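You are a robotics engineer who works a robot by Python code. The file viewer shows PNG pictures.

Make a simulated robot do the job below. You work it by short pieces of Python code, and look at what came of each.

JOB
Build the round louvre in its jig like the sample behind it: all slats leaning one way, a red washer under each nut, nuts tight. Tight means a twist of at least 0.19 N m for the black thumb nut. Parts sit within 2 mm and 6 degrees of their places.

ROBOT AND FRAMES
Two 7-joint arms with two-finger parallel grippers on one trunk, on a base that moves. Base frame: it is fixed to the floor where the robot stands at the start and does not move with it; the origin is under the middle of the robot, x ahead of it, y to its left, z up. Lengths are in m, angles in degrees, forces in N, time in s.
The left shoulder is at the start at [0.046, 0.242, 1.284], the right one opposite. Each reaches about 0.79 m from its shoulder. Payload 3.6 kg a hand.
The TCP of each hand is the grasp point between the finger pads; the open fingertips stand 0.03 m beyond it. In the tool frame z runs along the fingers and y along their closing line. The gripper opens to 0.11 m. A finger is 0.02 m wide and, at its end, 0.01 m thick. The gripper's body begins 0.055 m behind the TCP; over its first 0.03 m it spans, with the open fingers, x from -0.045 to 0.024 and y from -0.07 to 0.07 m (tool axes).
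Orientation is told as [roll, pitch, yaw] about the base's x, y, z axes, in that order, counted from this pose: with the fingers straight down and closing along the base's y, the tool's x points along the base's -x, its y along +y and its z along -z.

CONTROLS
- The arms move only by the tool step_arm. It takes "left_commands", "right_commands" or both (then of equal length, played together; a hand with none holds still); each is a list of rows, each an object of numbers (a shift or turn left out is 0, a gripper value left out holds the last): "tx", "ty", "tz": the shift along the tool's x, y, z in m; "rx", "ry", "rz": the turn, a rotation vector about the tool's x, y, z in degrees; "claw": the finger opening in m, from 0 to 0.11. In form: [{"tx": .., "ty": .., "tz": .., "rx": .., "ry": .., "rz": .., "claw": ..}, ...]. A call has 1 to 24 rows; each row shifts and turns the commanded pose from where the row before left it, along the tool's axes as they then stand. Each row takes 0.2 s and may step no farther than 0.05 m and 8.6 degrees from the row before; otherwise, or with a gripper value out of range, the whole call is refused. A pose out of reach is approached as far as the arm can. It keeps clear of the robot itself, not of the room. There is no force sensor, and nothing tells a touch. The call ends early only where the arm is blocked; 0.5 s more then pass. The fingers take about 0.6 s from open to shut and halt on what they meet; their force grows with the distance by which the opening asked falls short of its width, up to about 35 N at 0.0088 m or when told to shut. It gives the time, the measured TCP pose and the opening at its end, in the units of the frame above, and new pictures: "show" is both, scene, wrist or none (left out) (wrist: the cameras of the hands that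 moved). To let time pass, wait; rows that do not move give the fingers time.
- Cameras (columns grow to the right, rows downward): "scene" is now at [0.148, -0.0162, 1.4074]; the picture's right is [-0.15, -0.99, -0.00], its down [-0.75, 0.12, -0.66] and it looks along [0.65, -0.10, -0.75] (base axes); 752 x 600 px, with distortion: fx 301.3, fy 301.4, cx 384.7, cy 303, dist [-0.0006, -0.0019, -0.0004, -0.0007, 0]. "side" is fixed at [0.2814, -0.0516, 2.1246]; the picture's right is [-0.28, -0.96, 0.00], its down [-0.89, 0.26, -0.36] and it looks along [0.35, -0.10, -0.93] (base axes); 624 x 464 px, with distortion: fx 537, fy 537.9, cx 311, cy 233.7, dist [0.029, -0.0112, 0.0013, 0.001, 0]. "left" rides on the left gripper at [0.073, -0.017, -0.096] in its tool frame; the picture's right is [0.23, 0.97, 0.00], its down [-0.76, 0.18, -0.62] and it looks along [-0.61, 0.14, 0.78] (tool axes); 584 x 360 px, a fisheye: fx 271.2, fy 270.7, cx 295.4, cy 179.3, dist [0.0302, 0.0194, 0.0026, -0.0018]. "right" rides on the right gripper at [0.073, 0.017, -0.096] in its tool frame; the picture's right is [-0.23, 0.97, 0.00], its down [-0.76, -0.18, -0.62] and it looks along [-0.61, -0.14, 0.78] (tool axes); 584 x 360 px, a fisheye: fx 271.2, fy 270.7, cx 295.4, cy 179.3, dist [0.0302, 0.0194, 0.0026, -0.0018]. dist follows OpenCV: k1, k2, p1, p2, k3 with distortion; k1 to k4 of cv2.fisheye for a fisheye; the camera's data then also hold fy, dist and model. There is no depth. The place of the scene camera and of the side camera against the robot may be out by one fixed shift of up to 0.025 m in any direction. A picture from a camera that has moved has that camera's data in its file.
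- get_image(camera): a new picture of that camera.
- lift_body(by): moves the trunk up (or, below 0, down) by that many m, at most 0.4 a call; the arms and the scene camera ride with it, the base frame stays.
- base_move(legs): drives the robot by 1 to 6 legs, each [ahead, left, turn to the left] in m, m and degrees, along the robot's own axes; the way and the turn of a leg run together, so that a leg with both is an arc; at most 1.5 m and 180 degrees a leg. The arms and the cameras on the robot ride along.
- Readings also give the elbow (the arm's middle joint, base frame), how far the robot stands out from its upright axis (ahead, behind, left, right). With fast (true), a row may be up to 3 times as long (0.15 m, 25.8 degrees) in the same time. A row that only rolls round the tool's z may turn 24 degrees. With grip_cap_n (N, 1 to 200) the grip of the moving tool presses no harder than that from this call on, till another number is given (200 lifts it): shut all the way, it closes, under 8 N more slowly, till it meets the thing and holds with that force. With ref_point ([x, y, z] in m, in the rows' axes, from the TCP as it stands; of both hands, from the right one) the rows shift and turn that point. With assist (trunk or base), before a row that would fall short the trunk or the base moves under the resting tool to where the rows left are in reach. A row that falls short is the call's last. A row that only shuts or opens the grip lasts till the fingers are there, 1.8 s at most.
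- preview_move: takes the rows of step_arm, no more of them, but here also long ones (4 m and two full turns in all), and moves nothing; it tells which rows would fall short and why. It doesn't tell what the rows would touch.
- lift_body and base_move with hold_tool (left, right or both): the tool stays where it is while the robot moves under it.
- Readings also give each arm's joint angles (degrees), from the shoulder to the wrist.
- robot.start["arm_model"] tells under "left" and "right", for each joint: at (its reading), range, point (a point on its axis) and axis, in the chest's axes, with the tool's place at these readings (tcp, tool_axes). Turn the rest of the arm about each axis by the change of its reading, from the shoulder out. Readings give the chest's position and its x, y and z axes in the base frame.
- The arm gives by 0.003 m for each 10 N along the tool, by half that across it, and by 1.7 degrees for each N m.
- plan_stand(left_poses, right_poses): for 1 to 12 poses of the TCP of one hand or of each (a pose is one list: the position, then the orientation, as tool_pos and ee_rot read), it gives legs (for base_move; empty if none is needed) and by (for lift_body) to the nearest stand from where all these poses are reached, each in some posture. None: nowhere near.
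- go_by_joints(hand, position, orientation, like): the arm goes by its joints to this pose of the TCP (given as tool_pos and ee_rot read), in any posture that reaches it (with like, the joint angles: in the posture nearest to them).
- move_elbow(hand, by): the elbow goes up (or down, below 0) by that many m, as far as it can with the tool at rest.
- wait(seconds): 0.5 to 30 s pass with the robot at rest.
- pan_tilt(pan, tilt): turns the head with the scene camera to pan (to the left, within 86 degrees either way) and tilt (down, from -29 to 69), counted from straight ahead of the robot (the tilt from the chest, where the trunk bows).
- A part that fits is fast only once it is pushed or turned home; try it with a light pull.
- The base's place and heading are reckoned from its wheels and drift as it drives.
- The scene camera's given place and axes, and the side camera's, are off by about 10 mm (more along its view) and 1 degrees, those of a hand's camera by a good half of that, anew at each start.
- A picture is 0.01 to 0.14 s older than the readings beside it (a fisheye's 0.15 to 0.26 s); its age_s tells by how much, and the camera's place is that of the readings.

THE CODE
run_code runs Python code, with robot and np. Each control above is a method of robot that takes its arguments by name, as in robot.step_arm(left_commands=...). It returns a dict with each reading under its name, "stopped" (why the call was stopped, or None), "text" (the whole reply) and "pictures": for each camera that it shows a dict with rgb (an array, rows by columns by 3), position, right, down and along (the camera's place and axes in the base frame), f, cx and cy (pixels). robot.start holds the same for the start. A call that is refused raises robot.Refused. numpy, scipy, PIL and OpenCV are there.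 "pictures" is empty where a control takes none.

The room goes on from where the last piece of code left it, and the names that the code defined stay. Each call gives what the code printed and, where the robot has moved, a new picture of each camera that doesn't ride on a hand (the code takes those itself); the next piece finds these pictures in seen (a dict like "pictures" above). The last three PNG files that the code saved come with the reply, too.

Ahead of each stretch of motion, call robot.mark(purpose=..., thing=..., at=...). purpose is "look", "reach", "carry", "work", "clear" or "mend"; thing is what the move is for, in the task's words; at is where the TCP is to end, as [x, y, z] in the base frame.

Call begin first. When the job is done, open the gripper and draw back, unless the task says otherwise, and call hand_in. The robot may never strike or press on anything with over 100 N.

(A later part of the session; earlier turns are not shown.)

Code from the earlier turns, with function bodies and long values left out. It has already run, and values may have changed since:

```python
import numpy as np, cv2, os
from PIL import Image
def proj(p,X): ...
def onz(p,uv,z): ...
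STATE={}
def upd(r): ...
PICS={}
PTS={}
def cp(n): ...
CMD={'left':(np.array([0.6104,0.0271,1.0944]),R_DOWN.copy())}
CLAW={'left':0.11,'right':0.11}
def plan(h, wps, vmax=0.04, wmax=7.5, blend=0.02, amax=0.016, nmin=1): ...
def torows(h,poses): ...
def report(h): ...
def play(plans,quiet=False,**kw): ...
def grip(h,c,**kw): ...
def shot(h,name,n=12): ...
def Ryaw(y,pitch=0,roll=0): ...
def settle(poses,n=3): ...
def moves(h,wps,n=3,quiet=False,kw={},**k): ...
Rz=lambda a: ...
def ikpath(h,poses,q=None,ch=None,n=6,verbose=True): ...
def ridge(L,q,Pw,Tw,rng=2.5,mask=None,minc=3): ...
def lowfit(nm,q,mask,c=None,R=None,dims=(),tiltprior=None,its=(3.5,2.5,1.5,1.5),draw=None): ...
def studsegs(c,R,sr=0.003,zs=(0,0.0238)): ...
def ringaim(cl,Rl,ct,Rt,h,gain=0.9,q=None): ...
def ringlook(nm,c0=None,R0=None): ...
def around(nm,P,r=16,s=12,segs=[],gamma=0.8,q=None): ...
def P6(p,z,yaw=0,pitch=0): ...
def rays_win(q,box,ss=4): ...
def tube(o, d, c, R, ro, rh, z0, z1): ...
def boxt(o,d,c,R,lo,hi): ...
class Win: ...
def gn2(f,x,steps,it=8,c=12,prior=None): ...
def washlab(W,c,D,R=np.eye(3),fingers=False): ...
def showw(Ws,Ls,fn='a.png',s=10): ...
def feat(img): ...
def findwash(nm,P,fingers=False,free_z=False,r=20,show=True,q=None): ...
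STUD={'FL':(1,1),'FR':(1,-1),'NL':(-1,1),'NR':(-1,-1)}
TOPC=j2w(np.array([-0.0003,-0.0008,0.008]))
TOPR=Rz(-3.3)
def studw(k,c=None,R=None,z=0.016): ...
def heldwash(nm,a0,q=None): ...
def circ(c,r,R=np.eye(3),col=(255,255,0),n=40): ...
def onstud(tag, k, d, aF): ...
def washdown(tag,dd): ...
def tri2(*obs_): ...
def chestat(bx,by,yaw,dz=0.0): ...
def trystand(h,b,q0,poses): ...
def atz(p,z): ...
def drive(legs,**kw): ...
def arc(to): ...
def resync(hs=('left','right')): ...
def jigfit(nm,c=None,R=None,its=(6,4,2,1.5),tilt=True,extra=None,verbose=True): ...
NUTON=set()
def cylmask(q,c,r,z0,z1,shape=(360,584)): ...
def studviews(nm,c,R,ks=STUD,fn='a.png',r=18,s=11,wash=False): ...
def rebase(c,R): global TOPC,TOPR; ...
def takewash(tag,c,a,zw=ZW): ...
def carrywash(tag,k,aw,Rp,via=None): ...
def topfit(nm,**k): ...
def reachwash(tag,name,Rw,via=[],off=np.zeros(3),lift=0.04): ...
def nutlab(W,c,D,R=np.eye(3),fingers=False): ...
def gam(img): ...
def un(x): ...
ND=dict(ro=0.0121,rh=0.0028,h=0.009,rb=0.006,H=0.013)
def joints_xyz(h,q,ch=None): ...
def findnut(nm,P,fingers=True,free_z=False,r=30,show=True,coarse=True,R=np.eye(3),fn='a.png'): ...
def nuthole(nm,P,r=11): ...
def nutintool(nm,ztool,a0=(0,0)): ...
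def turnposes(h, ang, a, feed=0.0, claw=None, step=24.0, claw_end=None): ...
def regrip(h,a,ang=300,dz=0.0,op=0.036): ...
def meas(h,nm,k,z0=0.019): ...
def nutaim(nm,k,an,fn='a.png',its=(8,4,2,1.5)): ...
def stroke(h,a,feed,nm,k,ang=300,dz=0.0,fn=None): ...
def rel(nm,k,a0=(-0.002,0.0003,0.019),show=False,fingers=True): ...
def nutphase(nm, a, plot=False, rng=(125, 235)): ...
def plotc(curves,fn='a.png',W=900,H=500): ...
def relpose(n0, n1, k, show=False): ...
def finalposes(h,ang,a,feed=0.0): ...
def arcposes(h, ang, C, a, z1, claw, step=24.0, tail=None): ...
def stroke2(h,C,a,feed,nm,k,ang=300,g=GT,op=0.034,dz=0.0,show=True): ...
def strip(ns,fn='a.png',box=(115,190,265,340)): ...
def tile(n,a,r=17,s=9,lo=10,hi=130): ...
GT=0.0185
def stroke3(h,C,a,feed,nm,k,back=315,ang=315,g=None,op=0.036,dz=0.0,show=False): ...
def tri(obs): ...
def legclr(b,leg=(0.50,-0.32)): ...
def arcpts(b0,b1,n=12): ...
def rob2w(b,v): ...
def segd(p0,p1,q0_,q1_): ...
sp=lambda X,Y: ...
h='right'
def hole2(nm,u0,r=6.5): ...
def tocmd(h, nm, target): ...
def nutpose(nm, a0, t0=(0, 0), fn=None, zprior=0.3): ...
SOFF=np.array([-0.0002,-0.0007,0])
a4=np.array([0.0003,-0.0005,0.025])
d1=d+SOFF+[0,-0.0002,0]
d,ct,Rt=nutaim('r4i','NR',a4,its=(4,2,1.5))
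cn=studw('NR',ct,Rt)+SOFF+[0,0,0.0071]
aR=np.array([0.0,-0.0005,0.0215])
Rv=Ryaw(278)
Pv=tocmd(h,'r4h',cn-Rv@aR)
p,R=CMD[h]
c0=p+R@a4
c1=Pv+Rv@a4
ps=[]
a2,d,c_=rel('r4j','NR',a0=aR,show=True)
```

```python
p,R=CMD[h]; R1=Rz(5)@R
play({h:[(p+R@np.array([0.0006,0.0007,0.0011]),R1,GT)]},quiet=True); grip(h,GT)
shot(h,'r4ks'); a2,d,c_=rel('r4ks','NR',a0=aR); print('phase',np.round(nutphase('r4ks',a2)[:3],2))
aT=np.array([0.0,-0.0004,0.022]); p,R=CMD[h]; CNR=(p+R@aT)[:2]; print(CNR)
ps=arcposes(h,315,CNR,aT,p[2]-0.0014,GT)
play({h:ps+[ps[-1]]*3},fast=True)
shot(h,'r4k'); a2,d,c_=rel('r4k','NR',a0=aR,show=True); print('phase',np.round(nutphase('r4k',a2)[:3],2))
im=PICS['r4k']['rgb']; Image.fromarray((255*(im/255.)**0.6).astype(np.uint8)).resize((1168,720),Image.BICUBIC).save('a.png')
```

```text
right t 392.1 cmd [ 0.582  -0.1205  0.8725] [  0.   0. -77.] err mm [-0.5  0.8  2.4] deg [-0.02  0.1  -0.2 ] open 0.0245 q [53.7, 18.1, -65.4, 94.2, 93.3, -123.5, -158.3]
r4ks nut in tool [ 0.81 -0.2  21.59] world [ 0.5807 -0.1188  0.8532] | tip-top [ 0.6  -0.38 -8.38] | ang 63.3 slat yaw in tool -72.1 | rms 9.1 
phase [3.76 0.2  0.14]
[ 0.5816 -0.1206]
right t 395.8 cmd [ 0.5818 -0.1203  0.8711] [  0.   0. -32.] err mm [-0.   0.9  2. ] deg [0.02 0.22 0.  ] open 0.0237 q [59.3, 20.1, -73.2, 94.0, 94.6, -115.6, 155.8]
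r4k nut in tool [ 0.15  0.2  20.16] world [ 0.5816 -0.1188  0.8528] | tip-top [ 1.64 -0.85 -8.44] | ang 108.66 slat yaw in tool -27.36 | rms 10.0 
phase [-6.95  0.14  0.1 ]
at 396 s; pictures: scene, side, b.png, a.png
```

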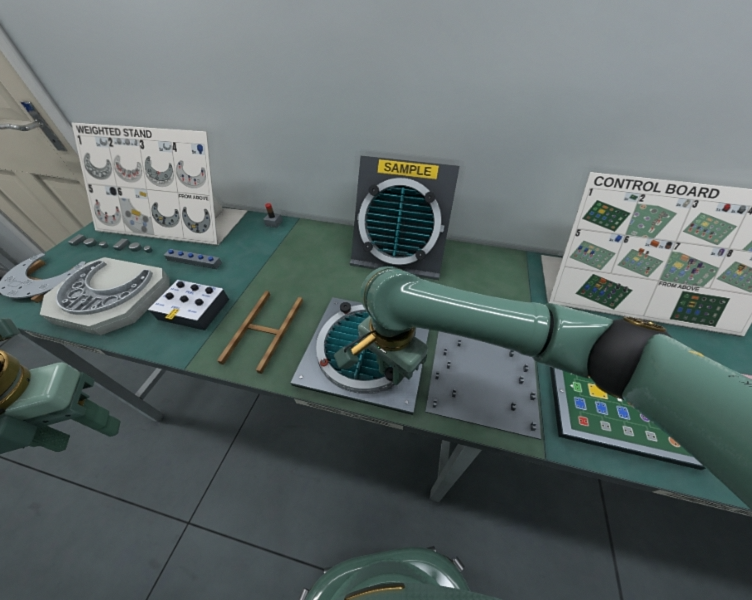

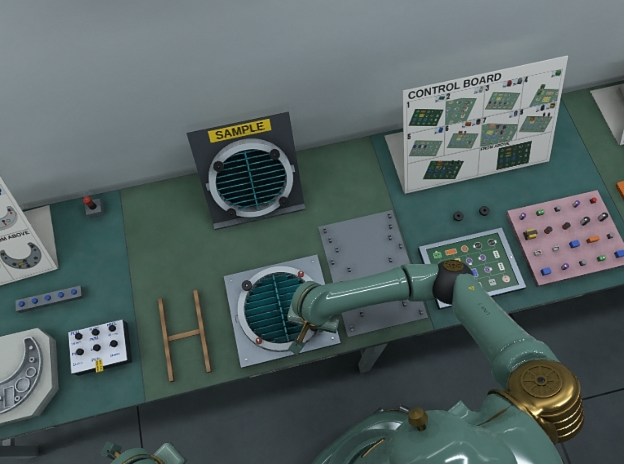

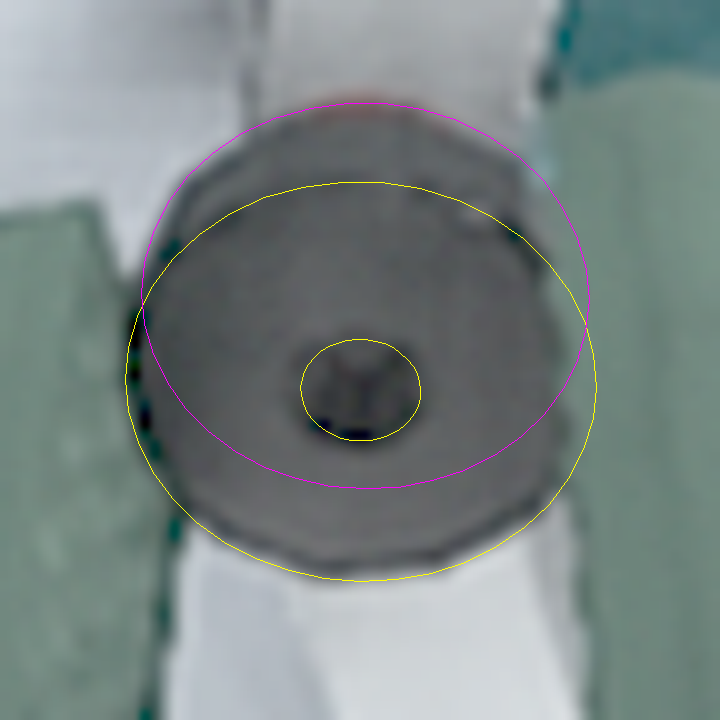

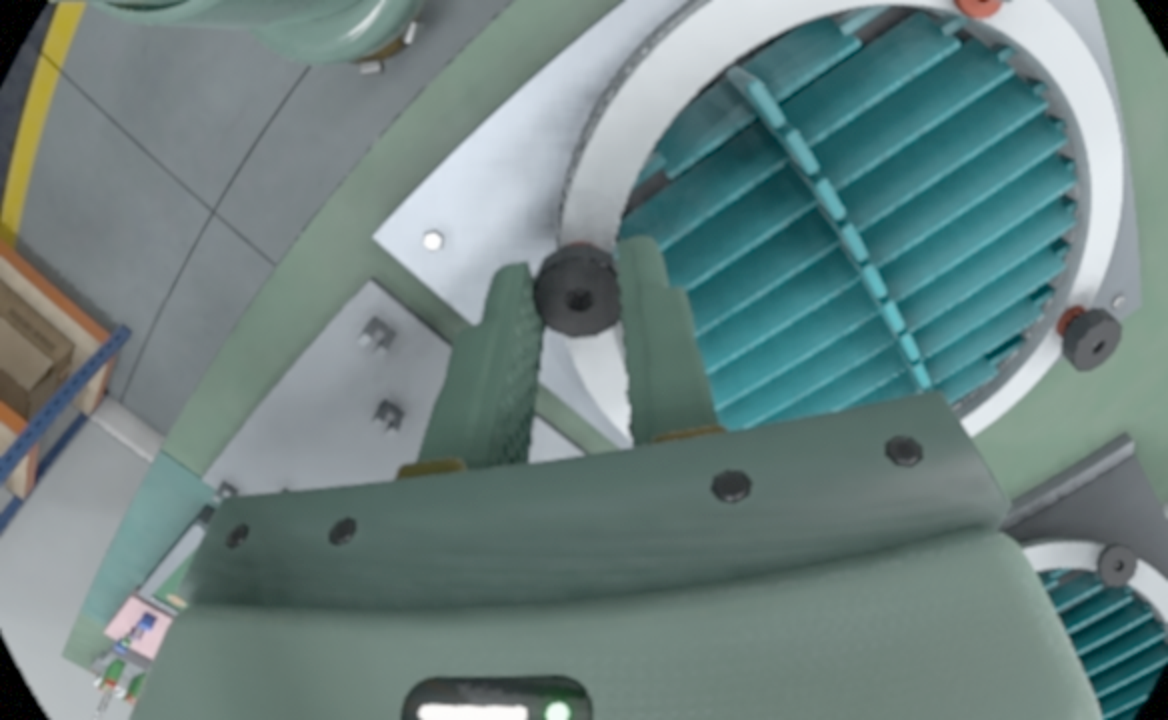

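```python
def height(nm,k,a0,soff=None):
    # nut height with its bore held to the stud's axis
    soff=SOFF if soff is None else soff
    a2,d,c_=rel(nm,k,a0=a0); q=cp(nm); r_=(c_-q['position']); r_/=-r_[2]; dd=d+soff
    s=dd[:2]@r_[:2]/(r_[:2]@r_[:2]); a3=a2+q['T'][1].T@(r_*s)
    ph=nutphase(nm,a3)
    print('   ->',nm,'tip-top',round((dd[2]+s)*1000,2),'side',round(float(np.linalg.norm(dd[:2]-s*r_[:2]))*1000,2),'in tool',np.round(a3*1000,1),'phase',np.round(ph[:3],2),'open',PICS[nm]['open'])
    return dd[2]+s,a3,ph[0]
def cycle(h,C,a,nm,k,ang=315,back=315,feed=None,dz=0.0,opened=False,op=0.036):
    feed=ang/360*0.001 if feed is None else feed
    z=CMD[h][0][2]+dz
    play({h:arcposes(h,-back,C,a,z,op)},quiet=True,fast=True)
    upd(robot.step_arm(**{h+'_commands':[{'claw':GT}]})); CLAW[h]=GT; shot(h,nm+'s')
    play({h:arcposes(h,ang,C,a,z-feed,GT)},fast=True)
def release(h,nm,op=0.036):
    upd(robot.step_arm(**{h+'_commands':[{'claw':op}]})); CLAW[h]=op; shot(h,nm)
for n in ('r4j','r4ks','r4k'): height(n,'NR',aR)
release(h,'r4ko'); height('r4ko','NR',aR)
for i in (2,3,4):
    cycle(h,CNR,aT,'r4c%d'%i,'NR',dz=0.0005 if i==2 else 0.0)
    release(h,'r4o%d'%i); height('r4c%ds'%i,'NR',aR); z_,a3,ph=height('r4o%d'%i,'NR',aR)
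    if abs(a3[0])>0.004 or abs(a3[1])>0.0035: break
Image.fromarray(np.hstack([tile(n,rel(n,'NR',a0=aR)[0]*1000) for n in ['r4ko','r4o2','r4o3','r4o4'] if n in PICS])).save('a.png')
```

```text
r4j nut in tool [ 1.46  0.39 21.83] world [ 0.5816 -0.1189  0.8538] | tip-top [ 0.59 -0.41 -8.42] | ang 58.74 slat yaw in tool -76.67 | rms 8.9 
   -> r4j tip-top -6.7 side 0.55 in tool [ 0.5  0.1 23.5] phase [2.69 0.17 0.05] open 0.0363
r4ks nut in tool [ 0.81 -0.2  21.59] world [ 0.5807 -0.1188  0.8532] | tip-top [ 0.6  -0.38 -8.38] | ang 63.3 slat yaw in tool -72.1 | rms 9.1 
   -> r4ks tip-top -6.67 side 0.47 in tool [-0.2 -0.5 23.3] phase [3.73 0.2  0.13] open 0.0245
r4k nut in tool [ 0.15  0.2  20.16] world [ 0.5816 -0.1188  0.8528] | tip-top [ 1.64 -0.85 -8.44] | ang 108.66 slat yaw in tool -27.36 | rms 10.0 
   -> r4k tip-top -5.04 side 0.05 in tool [-1.9 -0.4 23.6] phase [-6.92  0.15  0.1 ] open 0.0237
r4ko nut in tool [-1.13  0.03 19.07] world [ 0.5818 -0.1194  0.8532] | tip-top [ 1.36 -0.72 -8.03] | ang 108.27 slat yaw in tool -27.59 | rms 13.1 
   -> r4ko tip-top -5.16 side 0.07 in tool [-2.9 -0.5 21.9] phase [-1.26  0.05  0.32] open 0.0365
right t 403.8 cmd [ 0.5818 -0.1203  0.8707] [  0.   0. -32.] err mm [-0.9  1.   1.7] deg [-0.06  0.28  0.  ] open 0.0235 q [58.4, 19.9, -72.3, 94.1, 94.0, -116.2, 155.9]
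r4c2s nut in tool [-0.36 -0.23 19.03] world [ 0.5812 -0.1196  0.8527] | tip-top [ 0.67 -0.82 -8.04] | ang 63.43 slat yaw in tool -72.31 | rms 8.3 
   -> r4c2s tip-top -5.7 side 0.59 in tool [-1.8 -0.7 21.4] phase [8.34 0.15 0.07] open 0.0235
r4o2 nut in tool [-1.54  0.51 18.86] world [ 0.5816 -0.119   0.8511] | tip-top [ 1.12 -0.42 -6.56] | ang 108.07 slat yaw in tool -27.56 | rms 12.6 
   -> r4o2 tip-top -4.31 side 0.07 in tool [-2.9  0.1 21.1] phase [9.3  0.29 0.34] open 0.0364
right t 411.6 cmd [ 0.5818 -0.1203  0.8698] [  0.   0. -32.] err mm [-0.4  0.8 -1. ] deg [ 0.02  0.22 -0.1 ] open 0.0233 q [57.8, 19.8, -71.9, 93.8, 93.5, -116.3, 155.4]
r4c3s nut in tool [-0.23 -0.17 18.72] world [ 0.5808 -0.1198  0.8512] | tip-top [ 0.6  -0.63 -6.94] | ang 63.5 slat yaw in tool -72.15 | rms 8.0 
   -> r4c3s tip-top -4.87 side 0.49 in tool [-1.5 -0.5 20.8] phase [-8.07  0.18  0.07] open 0.0237
r4o3 nut in tool [-1.86  0.28 19.35] world [ 0.5818 -0.1201  0.8494] | tip-top [ 0.85  0.12 -4.61] | ang 107.69 slat yaw in tool -27.6 | rms 14.2 
   -> r4o3 tip-top -3.27 side 0.1 in tool [-2.7  0.  20.7] phase [-8.24  0.17  0.1 ] open 0.0364
right t 420.2 cmd [ 0.5818 -0.1203  0.8689] [  0.   0. -32.] err mm [-0.6  1.4  0.2] deg [ 0.21  0.34 -0.5 ] open 0.0233 q [57.6, 19.8, -71.7, 93.8, 93.3, -116.3, 155.6]
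r4c4s nut in tool [-0.52 -0.19 18.24] world [ 0.5812 -0.1205  0.8509] | tip-top [ 0.64 -0.45 -5.97] | ang 63.17 slat yaw in tool -72.4 | rms 8.4 
   -> r4c4s tip-top -4.2 side 0.52 in tool [-1.6 -0.5 20. ] phase [6.76 0.16 0.06] open 0.0233
r4o4 nut in tool [-1.46  0.64 17.58] world [ 0.5821 -0.1198  0.8504] | tip-top [ 1.27 -0.54 -5.28] | ang 108.48 slat yaw in tool -27.3 | rms 15.7 
   -> r4o4 tip-top -2.74 side 0.04 in tool [-3.1  0.2 20.1] phase [8.63 0.18 0.07] open 0.0366
r4ko nut in tool [-1.13  0.03 19.07] world [ 0.5818 -0.1194  0.8532] | tip-top [ 1.36 -0.72 -8.03] | ang 108.27 slat yaw in tool -27.59 | rms 13.1 
r4o2 nut in tool [-1.54  0.51 18.86] world [ 0.5816 -0.119   0.8511] | tip-top [ 1.12 -0.42 -6.56] | ang 108.07 slat yaw in tool -27.56 | rms 12.6 
r4o3 nut in tool [-1.86  0.28 19.35] world [ 0.5818 -0.1201  0.8494] | tip-top [ 0.85  0.12 -4.61] | ang 107.69 slat yaw in tool -27.6 | rms 14.2 
r4o4 nut in tool [-1.46  0.64 17.58] world [ 0.5821 -0.1198  0.8504] | tip-top [ 1.27 -0.54 -5.28] | ang 108.48 slat yaw in tool -27.3 | rms 15.7
at 421 s; pictures: scene, side, a.png
```

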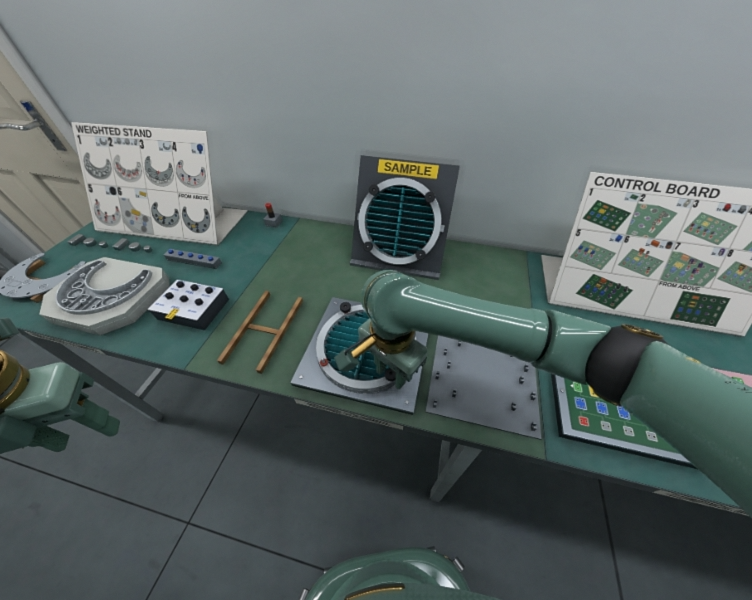

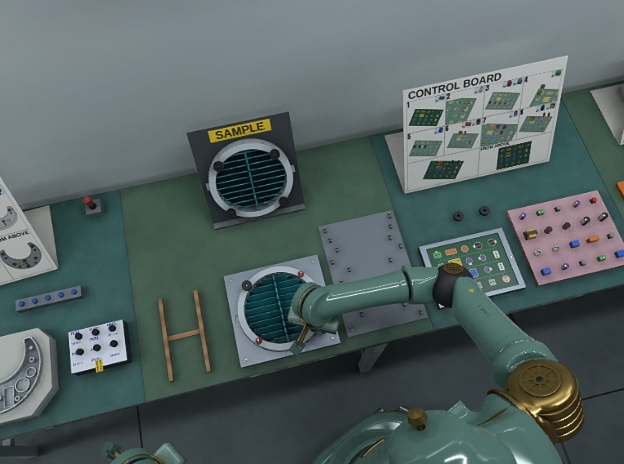

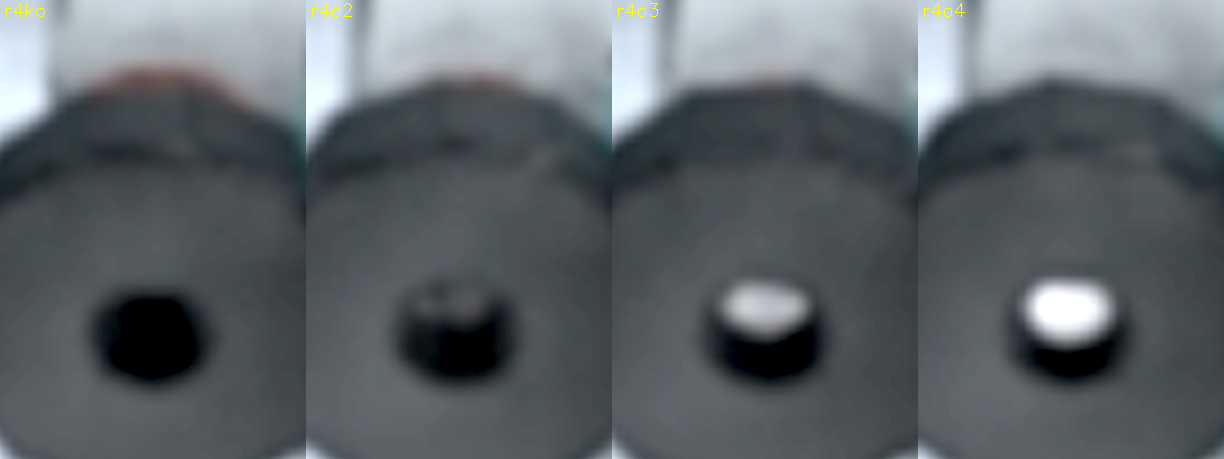

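```python
z=CMD[h][0][2]+0.0003
play({h:arcposes(h,-180,CNR,aT,z,0.036)},quiet=True,fast=True)
grip(h,GT); shot(h,'r4c5s')
ps=arcposes(h,180,CNR,aT,z-0.0002,GT,step=20,tail=[3,1])
play({h:ps+[ps[-1]]*2},fast=True); shot(h,'r4c5')
height('r4c5','NR',aR)
Image.fromarray(np.hstack([tile(n,rel(n,'NR',a0=aR)[0]*1000) for n in ['r4k','r4o3','r4o4','r4c5']])).save('a.png')
```

```text
right t 423.6 cmd [ 0.5814 -0.121   0.8692] [  0.   0. 148.] err mm [-1.3  1.  -0.3] deg [0.37 0.59 0.1 ] open 0.0234 q [55.1, 19.1, -68.3, 93.9, 92.8, -119.3, -25.0]
right t 426.5 cmd [ 0.5818 -0.1203  0.869 ] [  0.   0. -32.] err mm [ 0.1  2.4 -1.2] deg [0. 0. 0.] open 0.0234 q [57.6, 19.8, -71.7, 93.8, 93.1, -116.3, 155.4]
r4c5 nut in tool [ 0.33  0.04 18.88] world [ 0.5817 -0.1183  0.849 ] | tip-top [ 1.42 -0.63 -4.51] | ang 108.4 slat yaw in tool -27.41 | rms 12.5 
   -> r4c5 tip-top -1.65 side 0.03 in tool [-1.4 -0.5 21.7] phase [7.21 0.12 0.09] open 0.0234
r4k nut in tool [ 0.15  0.2  20.16] world [ 0.5816 -0.1188  0.8528] | tip-top [ 1.64 -0.85 -8.44] | ang 108.66 slat yaw in tool -27.36 | rms 10.0 
r4o3 nut in tool [-1.86  0.28 19.35] world [ 0.5818 -0.1201  0.8494] | tip-top [ 0.85  0.12 -4.61] | ang 107.69 slat yaw in tool -27.6 | rms 14.2 
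r4o4 nut in tool [-1.46  0.64 17.58] world [ 0.5821 -0.1198  0.8504] | tip-top [ 1.27 -0.54 -5.28] | ang 108.48 slat yaw in tool -27.3 | rms 15.7 
r4c5 nut in tool [ 0.33  0.04 18.88] world [ 0.5817 -0.1183  0.849 ] | tip-top [ 1.42 -0.63 -4.51] | ang 108.4 slat yaw in tool -27.41 | rms 12.5
at 427 s; pictures: scene, side, a.png
```

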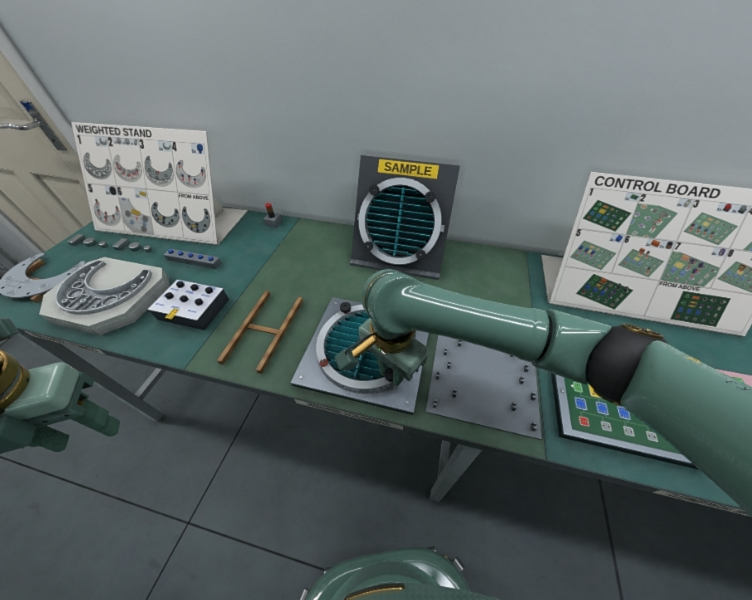

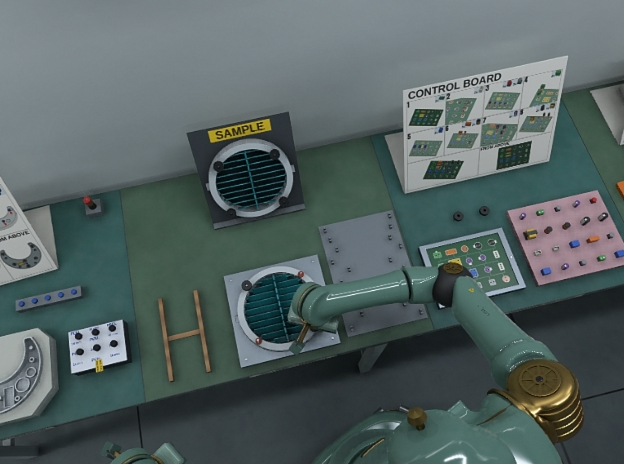

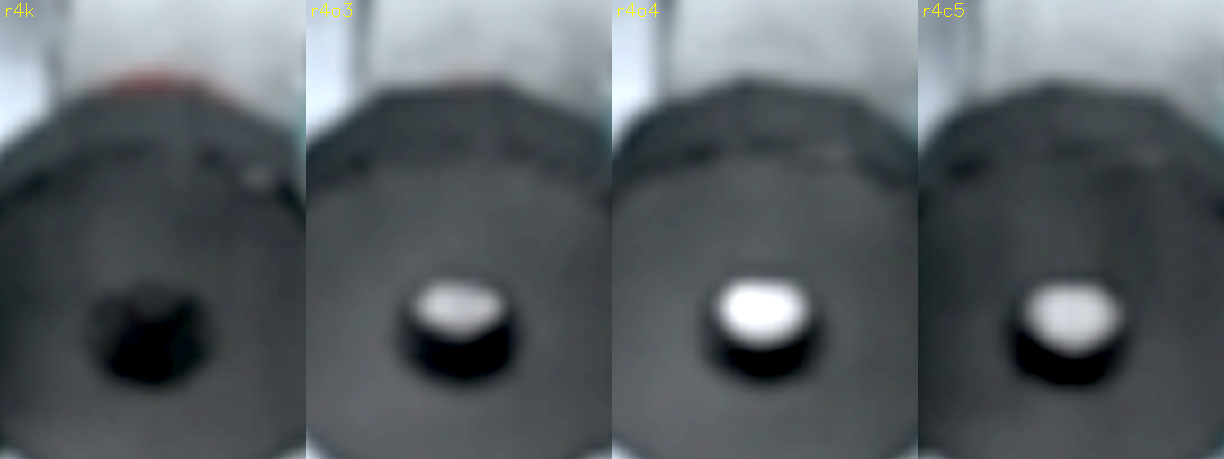

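```python
def nudge(h,a,angs):
    p,R=CMD[h]; a_=np.array([a[0],a[1],0]); c=p+R@a_
    ps=[(c-(Rz(-f_)@R)@a_,Rz(-f_)@R,CLAW[h]) for f_ in angs]
    play({h:ps+[ps[-1]]*2})
nudge(h,aT,(3,5,6)); shot(h,'r4c6'); height('r4c6','NR',aR); x=relpose('r4c5','r4c6','NR')
```

```text
right t 427.6 cmd [ 0.5818 -0.1203  0.869 ] [  0.   0. -38.] err mm [ 0.1  2.3 -1.2] deg [0.06 0.08 0.1 ] open 0.0234 q [57.8, 19.9, -72.0, 93.9, 93.2, -116.0, 161.1]
r4c6 nut in tool [ 0.1  -0.1  19.21] world [ 0.5818 -0.1188  0.8488] | tip-top [ 1.18 -0.41 -4.17] | ang 102.47 slat yaw in tool -33.18 | rms 12.5 
   -> r4c6 tip-top -1.83 side 0.15 in tool [-1.3 -0.5 21.5] phase [7.53 0.2  0.07] open 0.0234
r4c5 -> r4c6 shift mm [ 9.96 -5.88 10.91] turn deg [-3.041 -1.222  4.428] n 22228 rms 24.95
at 428 s; pictures: scene, side
```

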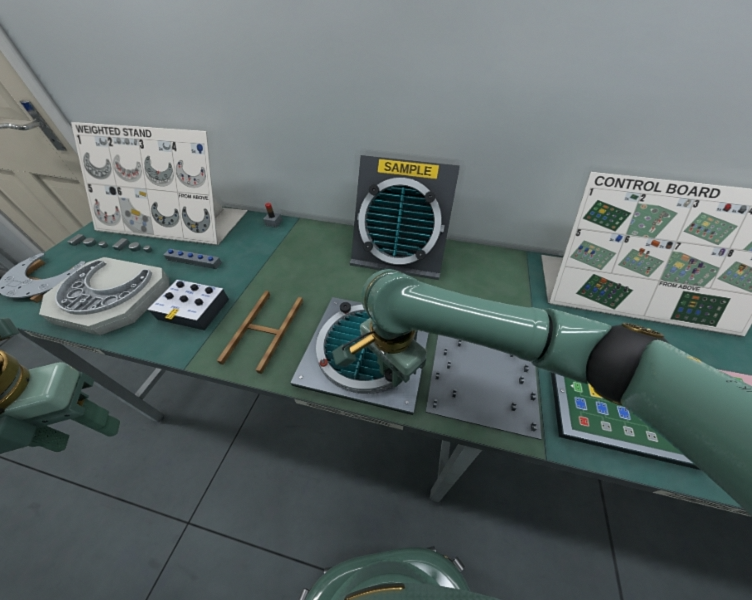

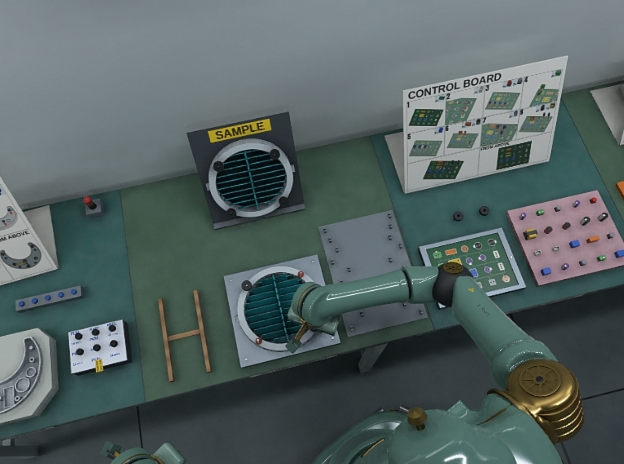

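```python
release(h,'r4o6'); x=relpose('r4c6','r4o6','NR'); print('twist',x[5]/1.7)
z=CMD[h][0][2]
play({h:arcposes(h,-315,CNR,aT,z,0.036)},quiet=True,fast=True)
grip(h,GT); shot(h,'r4c7s'); height('r4c7s','NR',aR)
ps=arcposes(h,120,CNR,aT,z-0.0002,GT,step=20,tail=[3,1])
play({h:ps+[ps[-1]]*2},fast=True); shot(h,'r4c7')
height('r4c7','NR',aR)
Image.fromarray(np.hstack([tile(n,rel(n,'NR',a0=aR)[0]*1000,r=30,s=5,hi=160) for n in ['r4c6','r4c7s','r4c7']])).save('a.png')
strip(['r4c6','r4c7s','r4c7'],'b.png',box=(110,185,252,327))
```

```text
r4c6 -> r4o6 shift mm [ 1.36 -1.24  0.21] turn deg [0.019 0.061 0.08 ] n 22493 rms 3.01
twist 0.046997706839250974
right t 432.2 cmd [ 0.582  -0.1206  0.869 ] [  0.   0. -83.] err mm [ 0.2  1.5 -0.9] deg [-0.15  0.38  0.1 ] open 0.0233 q [53.7, 18.1, -66.2, 93.5, 92.5, -121.9, -153.4]
r4c7s nut in tool [-0.38 -0.54 19.34] world [ 0.581  -0.1204  0.8485] | tip-top [ 0.85  0.03 -3.88] | ang 57.26 slat yaw in tool -78.07 | rms 11.8 
   -> r4c7s tip-top -3.03 side 0.76 in tool [-0.9 -0.7 20.2] phase [-8.68  0.16  0.06] open 0.0233
right t 434.5 cmd [ 0.5814 -0.121   0.8688] [  0.   0. 157.] err mm [-1.4  2.2 -0.4] deg [ 0.29  0.42 -0.  ] open 0.0242 q [55.0, 19.0, -68.3, 94.0, 92.5, -119.2, -33.7]
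r4c7 nut in tool [ 1.36 -0.33 20.3 ] world [ 0.5805 -0.1187  0.848 ] | tip-top [ 0.47  0.34 -2.8 ] | ang -63.06 slat yaw in tool 161.82 | rms 11.0 
   -> r4c7 tip-top -3.5 side 0.1 in tool [ 1.8 -0.2 19.6] phase [0.92 0.15 0.07] open 0.0242
r4c6 nut in tool [ 0.1  -0.1  19.21] world [ 0.5818 -0.1188  0.8488] | tip-top [ 1.18 -0.41 -4.17] | ang 102.47 slat yaw in tool -33.18 | rms 12.5 
r4c7s nut in tool [-0.38 -0.54 19.34] world [ 0.581  -0.1204  0.8485] | tip-top [ 0.85  0.03 -3.88] | ang 57.26 slat yaw in tool -78.07 | rms 11.8 
r4c7 nut in tool [ 1.36 -0.33 20.3 ] world [ 0.5805 -0.1187  0.848 ] | tip-top [ 0.47  0.34 -2.8 ] | ang -63.06 slat yaw in tool 161.82 | rms 11.0
at 435 s; pictures: scene, side, a.png, b.png
```

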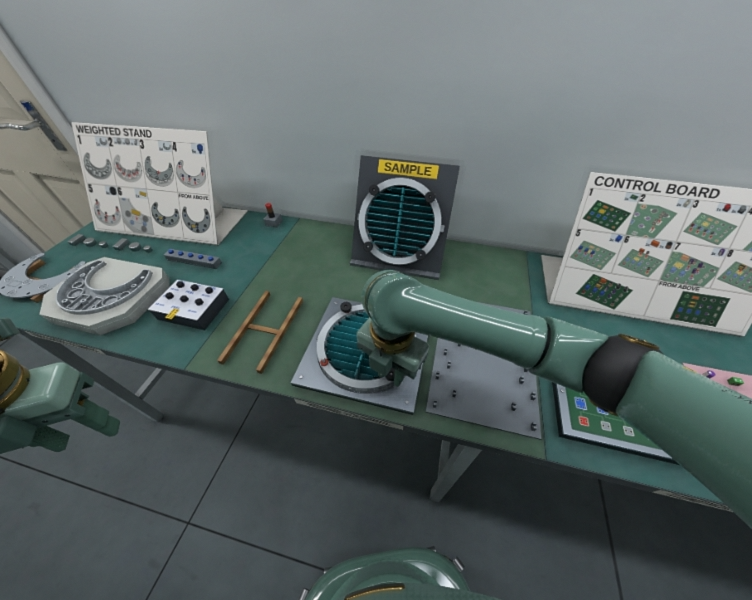

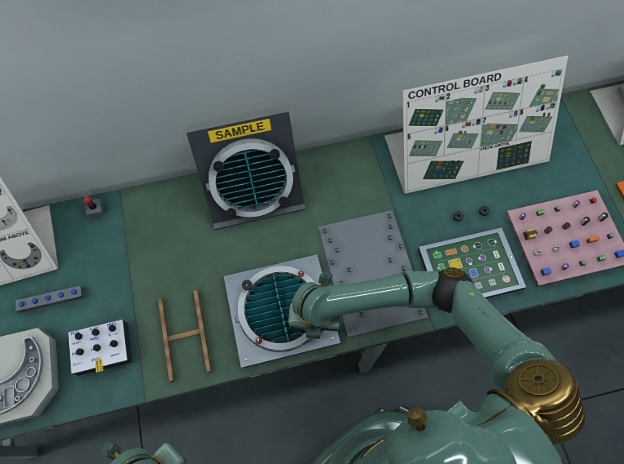

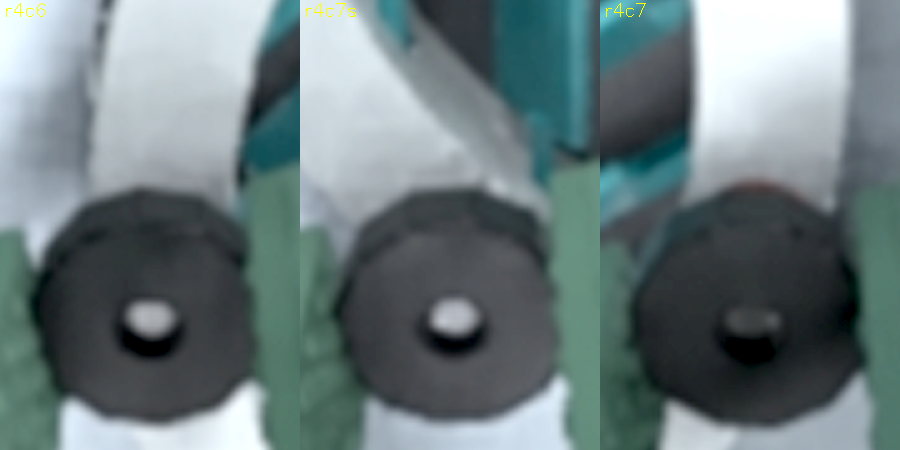

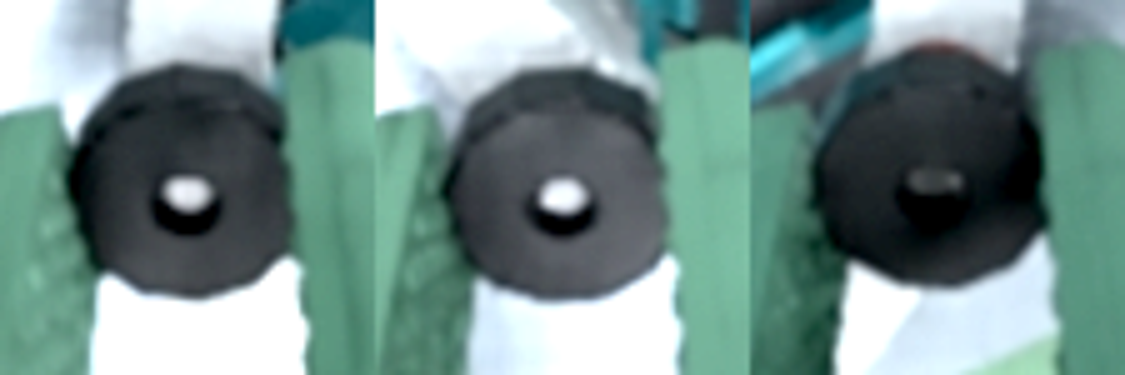

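```python
robot.mark(purpose='clear',thing='black thumb nut on the near right stud',at=[float(v) for v in CMD[h][0]])
release(h,'r4o7',0.04); report(h); x=relpose('r4c7','r4o7','NR'); print('twist',x[5]/1.7); height('r4o7','NR',aR)
im=PICS['r4o7']['rgb']; Image.fromarray((255*(im/255.)**0.6).astype(np.uint8)).resize((1168,720),Image.BICUBIC).save('a.png')
print(PTS['nR1'],PTS['nR2'],{k:np.round(studw(k,TOPC,TOPR),4) for k in STUD})
```

```text
right t 435.2 cmd [ 0.5814 -0.121   0.8688] [  0.   0. 157.] err mm [-1.4  2.1 -0.2] deg [ 0.29  0.42 -0.1 ] open 0.0405 q [54.9, 19.3, -68.3, 94.2, 92.6, -119.2, -33.6]
r4c7 -> r4o7 shift mm [1.33 1.94 0.18] turn deg [ 0.054 -0.028  0.335] n 27182 rms 3.04
twist 0.19700211755704192
r4o7 nut in tool [ 1.01 -2.01 18.32] world [ 0.5819 -0.1186  0.8495] | tip-top [-0.32  0.96 -4.7 ] | ang -63.95 slat yaw in tool 161.49 | rms 11.3 
   -> r4o7 tip-top -3.82 side 0.15 in tool [ 0.5 -2.2 19.2] phase [-1.19  0.14  0.09] open 0.0405
[ 0.7427 -0.5842  0.8095] [ 0.7341 -0.6564  0.8097] {'FL': array([0.7334, 0.0059, 0.8451]), 'FR': array([ 0.7206, -0.1321,  0.8451]), 'NL': array([0.5954, 0.0187, 0.8451]), 'NR': array([ 0.5826, -0.1193,  0.8451])}
at 435 s; pictures: scene, side, a.png
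```

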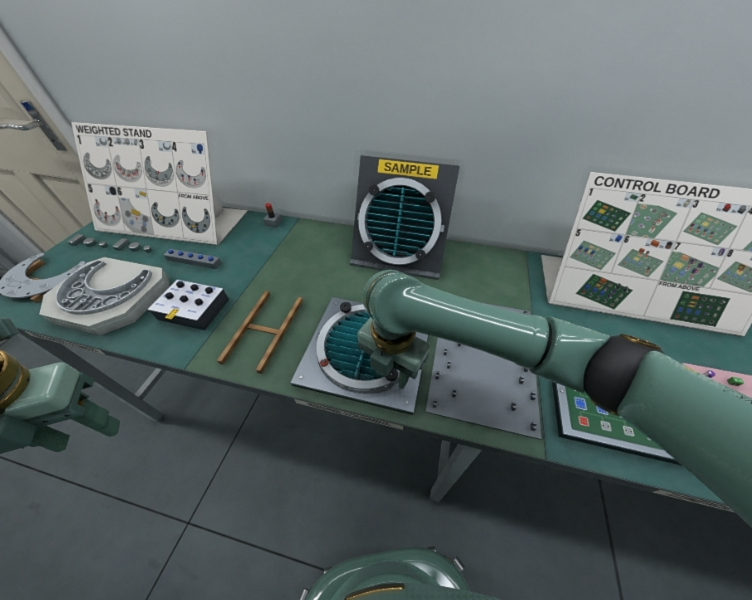

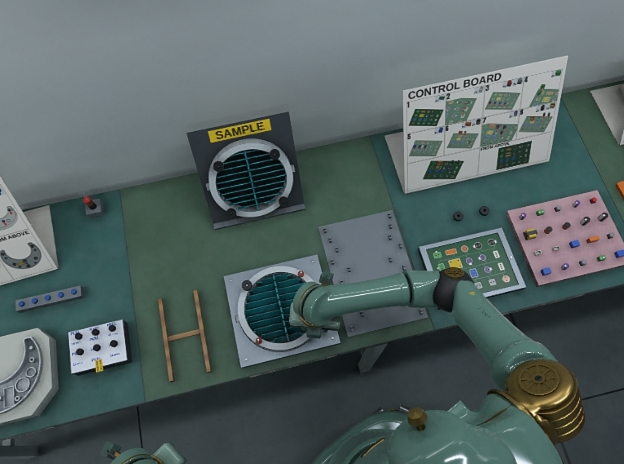

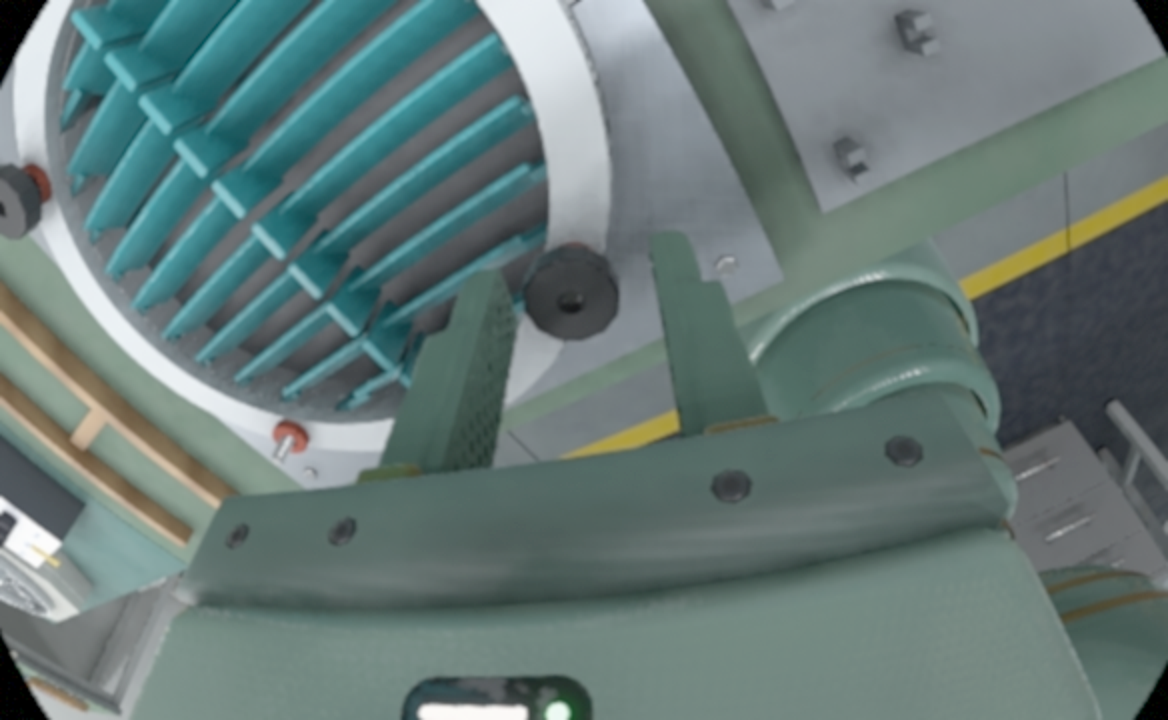

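```python
NUTON.add('NR')
q=cp('r4f'); print('nR2 from the hand picture',onz(q,np.array([[416/2,379/2]]),0.8115))
NR1=np.array([0.739,-0.586,0.8115]); NR2=np.array([0.7297,-0.659,0.8115])
robot.mark(purpose='reach',thing='black thumb nut by the control board',at=[0.739,-0.586,0.835])
p,R=CMD[h]; Rg=Ryaw(88)
wp=[(atz(p,0.915),R,0.042,0.03),(atz(NR1,0.925),Rg,0.042),(atz(NR1,0.868),Rg,0.04,0.025)]
ikpath(h,[(w[0],w[1]) for w in wp]+[(atz(NR1,0.835),Rg)])
ps=plan(h,wp,blend=0.04); print(len(ps),robot.preview_move(right_commands=torows(h,ps[:24]))['text'][:300])
play({h:settle(ps,3)})
shot(h,'r5a'); q=cp('r5a'); print(proj(q,np.array([NR1,NR2])))
im=PICS['r5a']['rgb']; Image.fromarray((255*(im/255.)**0.6).astype(np.uint8)).resize((1168,720),Image.BICUBIC).save('a.png')
```

```text
nR2 from the hand picture [[ 0.7374 -0.6538  0.8115]]
right [ 0.581 -0.121  0.915] [  61.   20.  -69.   98.  102. -125.  -27.] margin 39 err 0.07
right [ 0.739 -0.586  0.925] [  47.   69.  -45.   74.  107. -102.  -39.] margin 37 err 0.0
right [ 0.739 -0.586  0.868] [ 44.  65. -45.  68. 101. -93. -45.] margin 58 err 0.0
right [ 0.739 -0.586  0.835] [ 42.  61. -46.  63.  98. -89. -49.] margin 61 err 0.07
18 every row is in reach
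right t 439.5 cmd [ 0.739 -0.586  0.868] [ 0.  0. 88.] err mm [-1.6  1.4 -4.9] deg [0.02 0.6  0.2 ] open 0.0406 q [43.9, 64.7, -46.5, 68.0, 101.6, -93.1, -45.4]
[[287.002  122.5893]
 [265.5138  -0.976 ]]
at 440 s; pictures: scene, side, a.png
```

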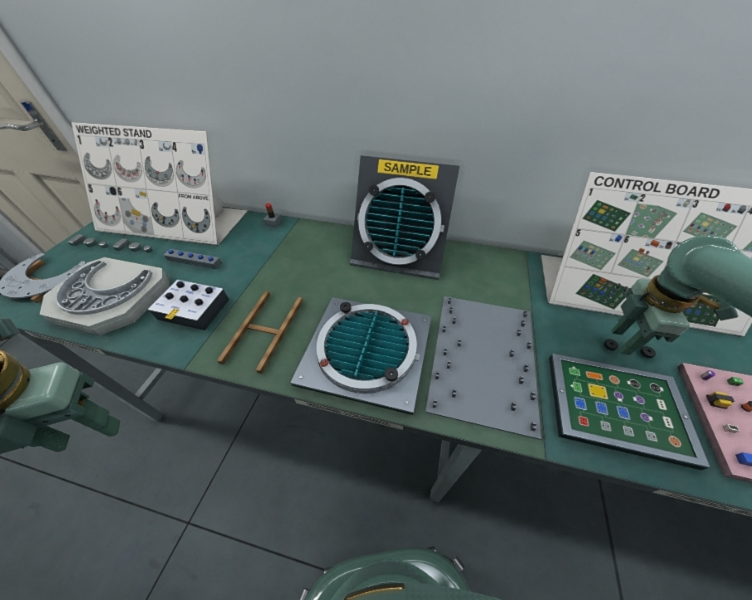

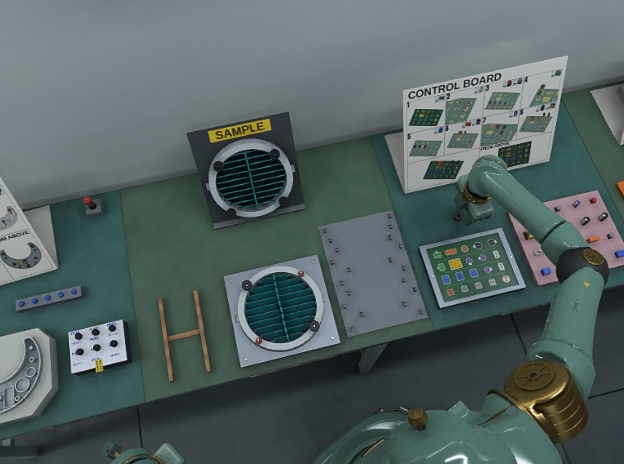

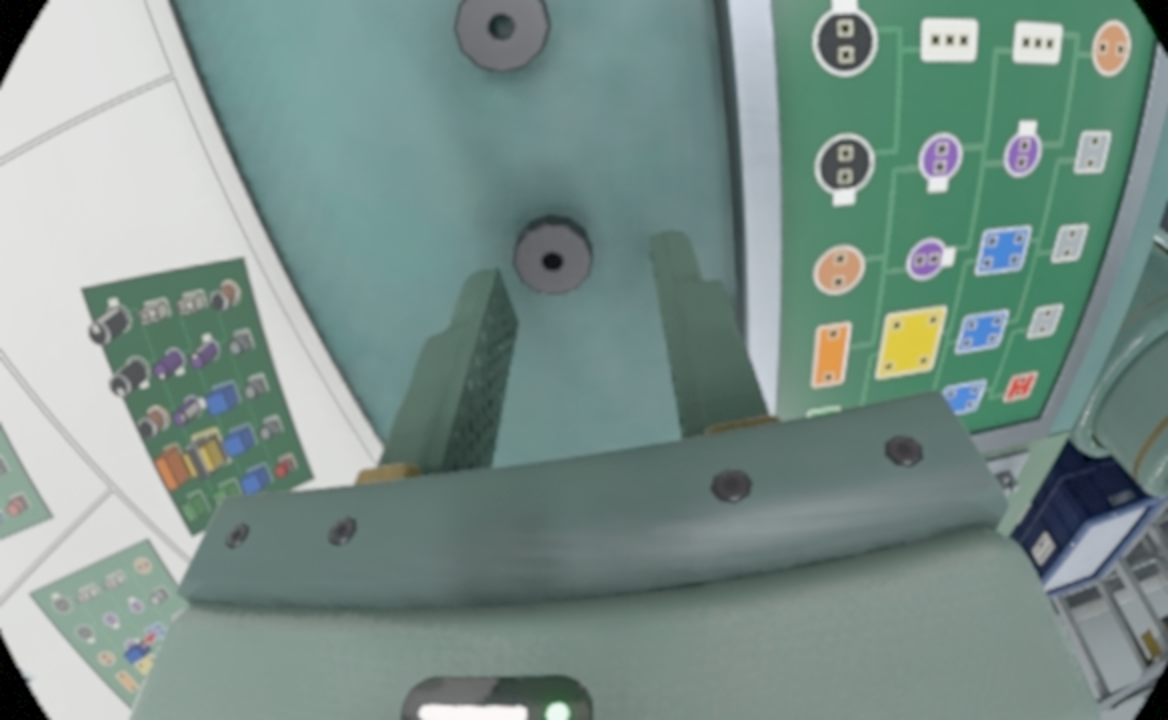

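```python
q=cp('r5a'); tp,tR=q['T']
u5=hole2('r5a',(276,130.5),7.5); NR1=np.asarray(onz(q,u5[None],0.8115)).ravel(); NR2=np.asarray(onz(q,np.array([[250.7,13.2]]),0.8115)).ravel(); print(u5,NR1,NR2,tp)
Rg=Ryaw(88); aG=np.array([0.0,-0.0005,0.0235])
moves(h,[(tocmd(h,'r5a',NR1-Rg@aG+[0,0,0.013]),Rg,0.038,0.015)],n=3)
shot(h,'r5b'); q=cp('r5b'); tp,tR=q['T']
u=hole2('r5b',proj(q,NR1[None])[0],8.5); P2=np.asarray(onz(q,u[None],0.8115)).ravel(); print(u,P2,np.round(tR.T@(P2-tp)*1000,1),tri([(cp('r5a'),u5),(q,u)]))
print('phase',np.round(nutphase('r5b',tR.T@(P2-tp))[:3],2))
Image.fromarray(around('r5b',P2-[0,0,0.003],r=60,s=6,segs=[circ(P2,ND['ro']),circ(P2,ND['rh']),circ(P2-[0,0,ND['h']],ND['ro'],col=(255,0,255))],gamma=0.45)).save('a.png')
```

```text
[275.6958 130.2962] [ 0.7473 -0.5827  0.8115] [ 0.7393 -0.6542  0.8115] [ 0.7374 -0.5853  0.8633]
right t 440.6 cmd [ 0.7484 -0.5834  0.8527] [ 0.  0. 88.] err mm [-1.7 -0.1 -2.8] deg [-0.08  0.6   0.2 ] open 0.038 q [45.1, 61.2, -46.6, 62.7, 99.5, -92.3, -48.0]
[288.6953 135.7401] [ 0.7481 -0.5821  0.8115] [-1.3 -1.2 38.1] (array([ 0.7484, -0.5804,  0.8076]), [0.4, 0.4])
phase [8.28 0.24 0.09]
at 441 s; pictures: scene, side, a.png
```

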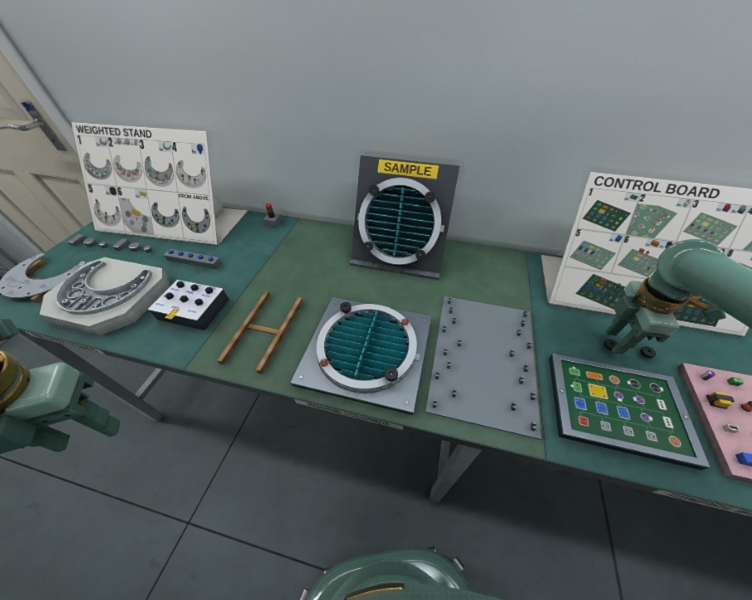

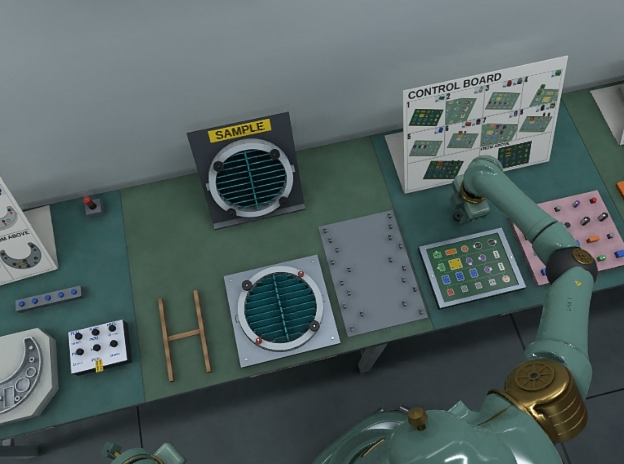

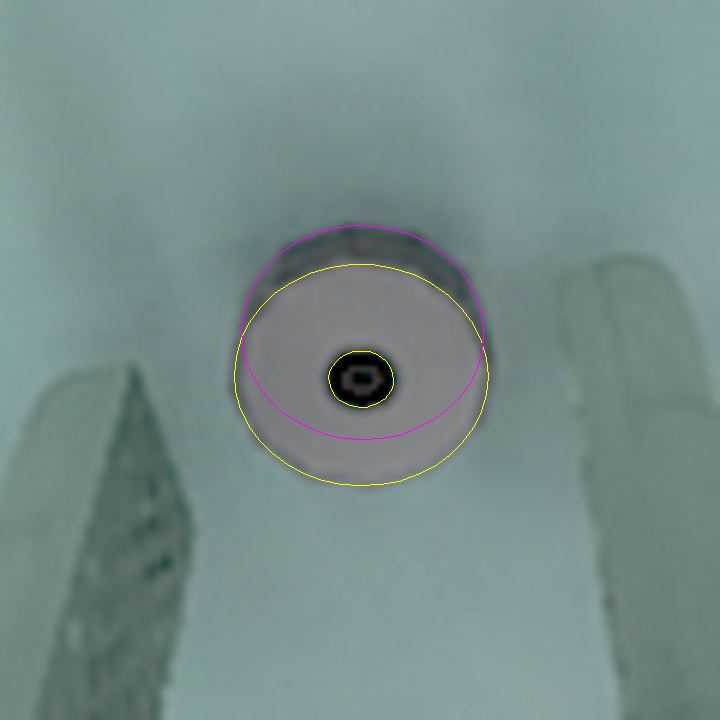

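```python
p,R=CMD[h]
moves(h,[(p+R@np.array([-0.0012,-0.0007,0.0142]),R,0.034,0.01)],n=1,quiet=True)
grip(h,GT); shot(h,'r5c'); q=cp('r5c'); tp,tR=q['T']
u=hole2('r5c',proj(q,P2[None])[0],8.5); P3=np.asarray(onz(q,u[None],0.8115)).ravel(); a5=tR.T@(P3-tp); print(u,P3,np.round(a5*1000,1),'phase',np.round(nutphase('r5c',a5)[:3],2))
Image.fromarray(around('r5c',P3-[0,0,0.003],r=60,s=6,segs=[circ(P3,ND['ro']),circ(P3,ND['rh']),circ(P3-[0,0,ND['h']],ND['ro'],col=(255,0,255))],gamma=0.45)).save('a.png')
sF=studw('FR',TOPC,TOPR)+SOFF; p0,R0=CMD[h]
for yw in (255,):
    ikpath(h,[(atz(p0,0.9),R0)]+[(atz(p0+(sF-p0)*f,0.92),Ryaw(88+f*(yw-88))) for f in (0.5,1.0)]+[(atz(sF,0.875),Ryaw(yw))])
```

```text
right t 442.6 cmd [ 0.7491 -0.5822  0.8385] [ 0.  0. 88.] err mm [-2.1 -0.3 -2.9] deg [0.1 0.1 0.2] open 0.0246 q [44.2, 59.8, -46.6, 61.0, 97.9, -89.9, -49.7]
[289.063  146.8867] [ 0.7474 -0.5814  0.8115] [-0.2 -0.3 23.6] phase [6.8  0.21 0.11]
right [ 0.749 -0.582  0.9  ] [ 48.  65. -46.  69. 104. -99. -43.] margin 60 err 0.0
right [ 0.735 -0.358  0.92 ] [  56.   47.  -51.   86.  102. -116.  -87.] margin 48 err 0.03
right [ 0.72  -0.133  0.92 ] [  65.   13.  -56.   65.   93. -121. -156.] margin 16 err 0.04
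right [ 0.72  -0.133  0.875] [  62.   11.  -56.   60.   85. -113. -163.] margin 9 err 0.0
at 443 s; pictures: scene, side, a.png
```

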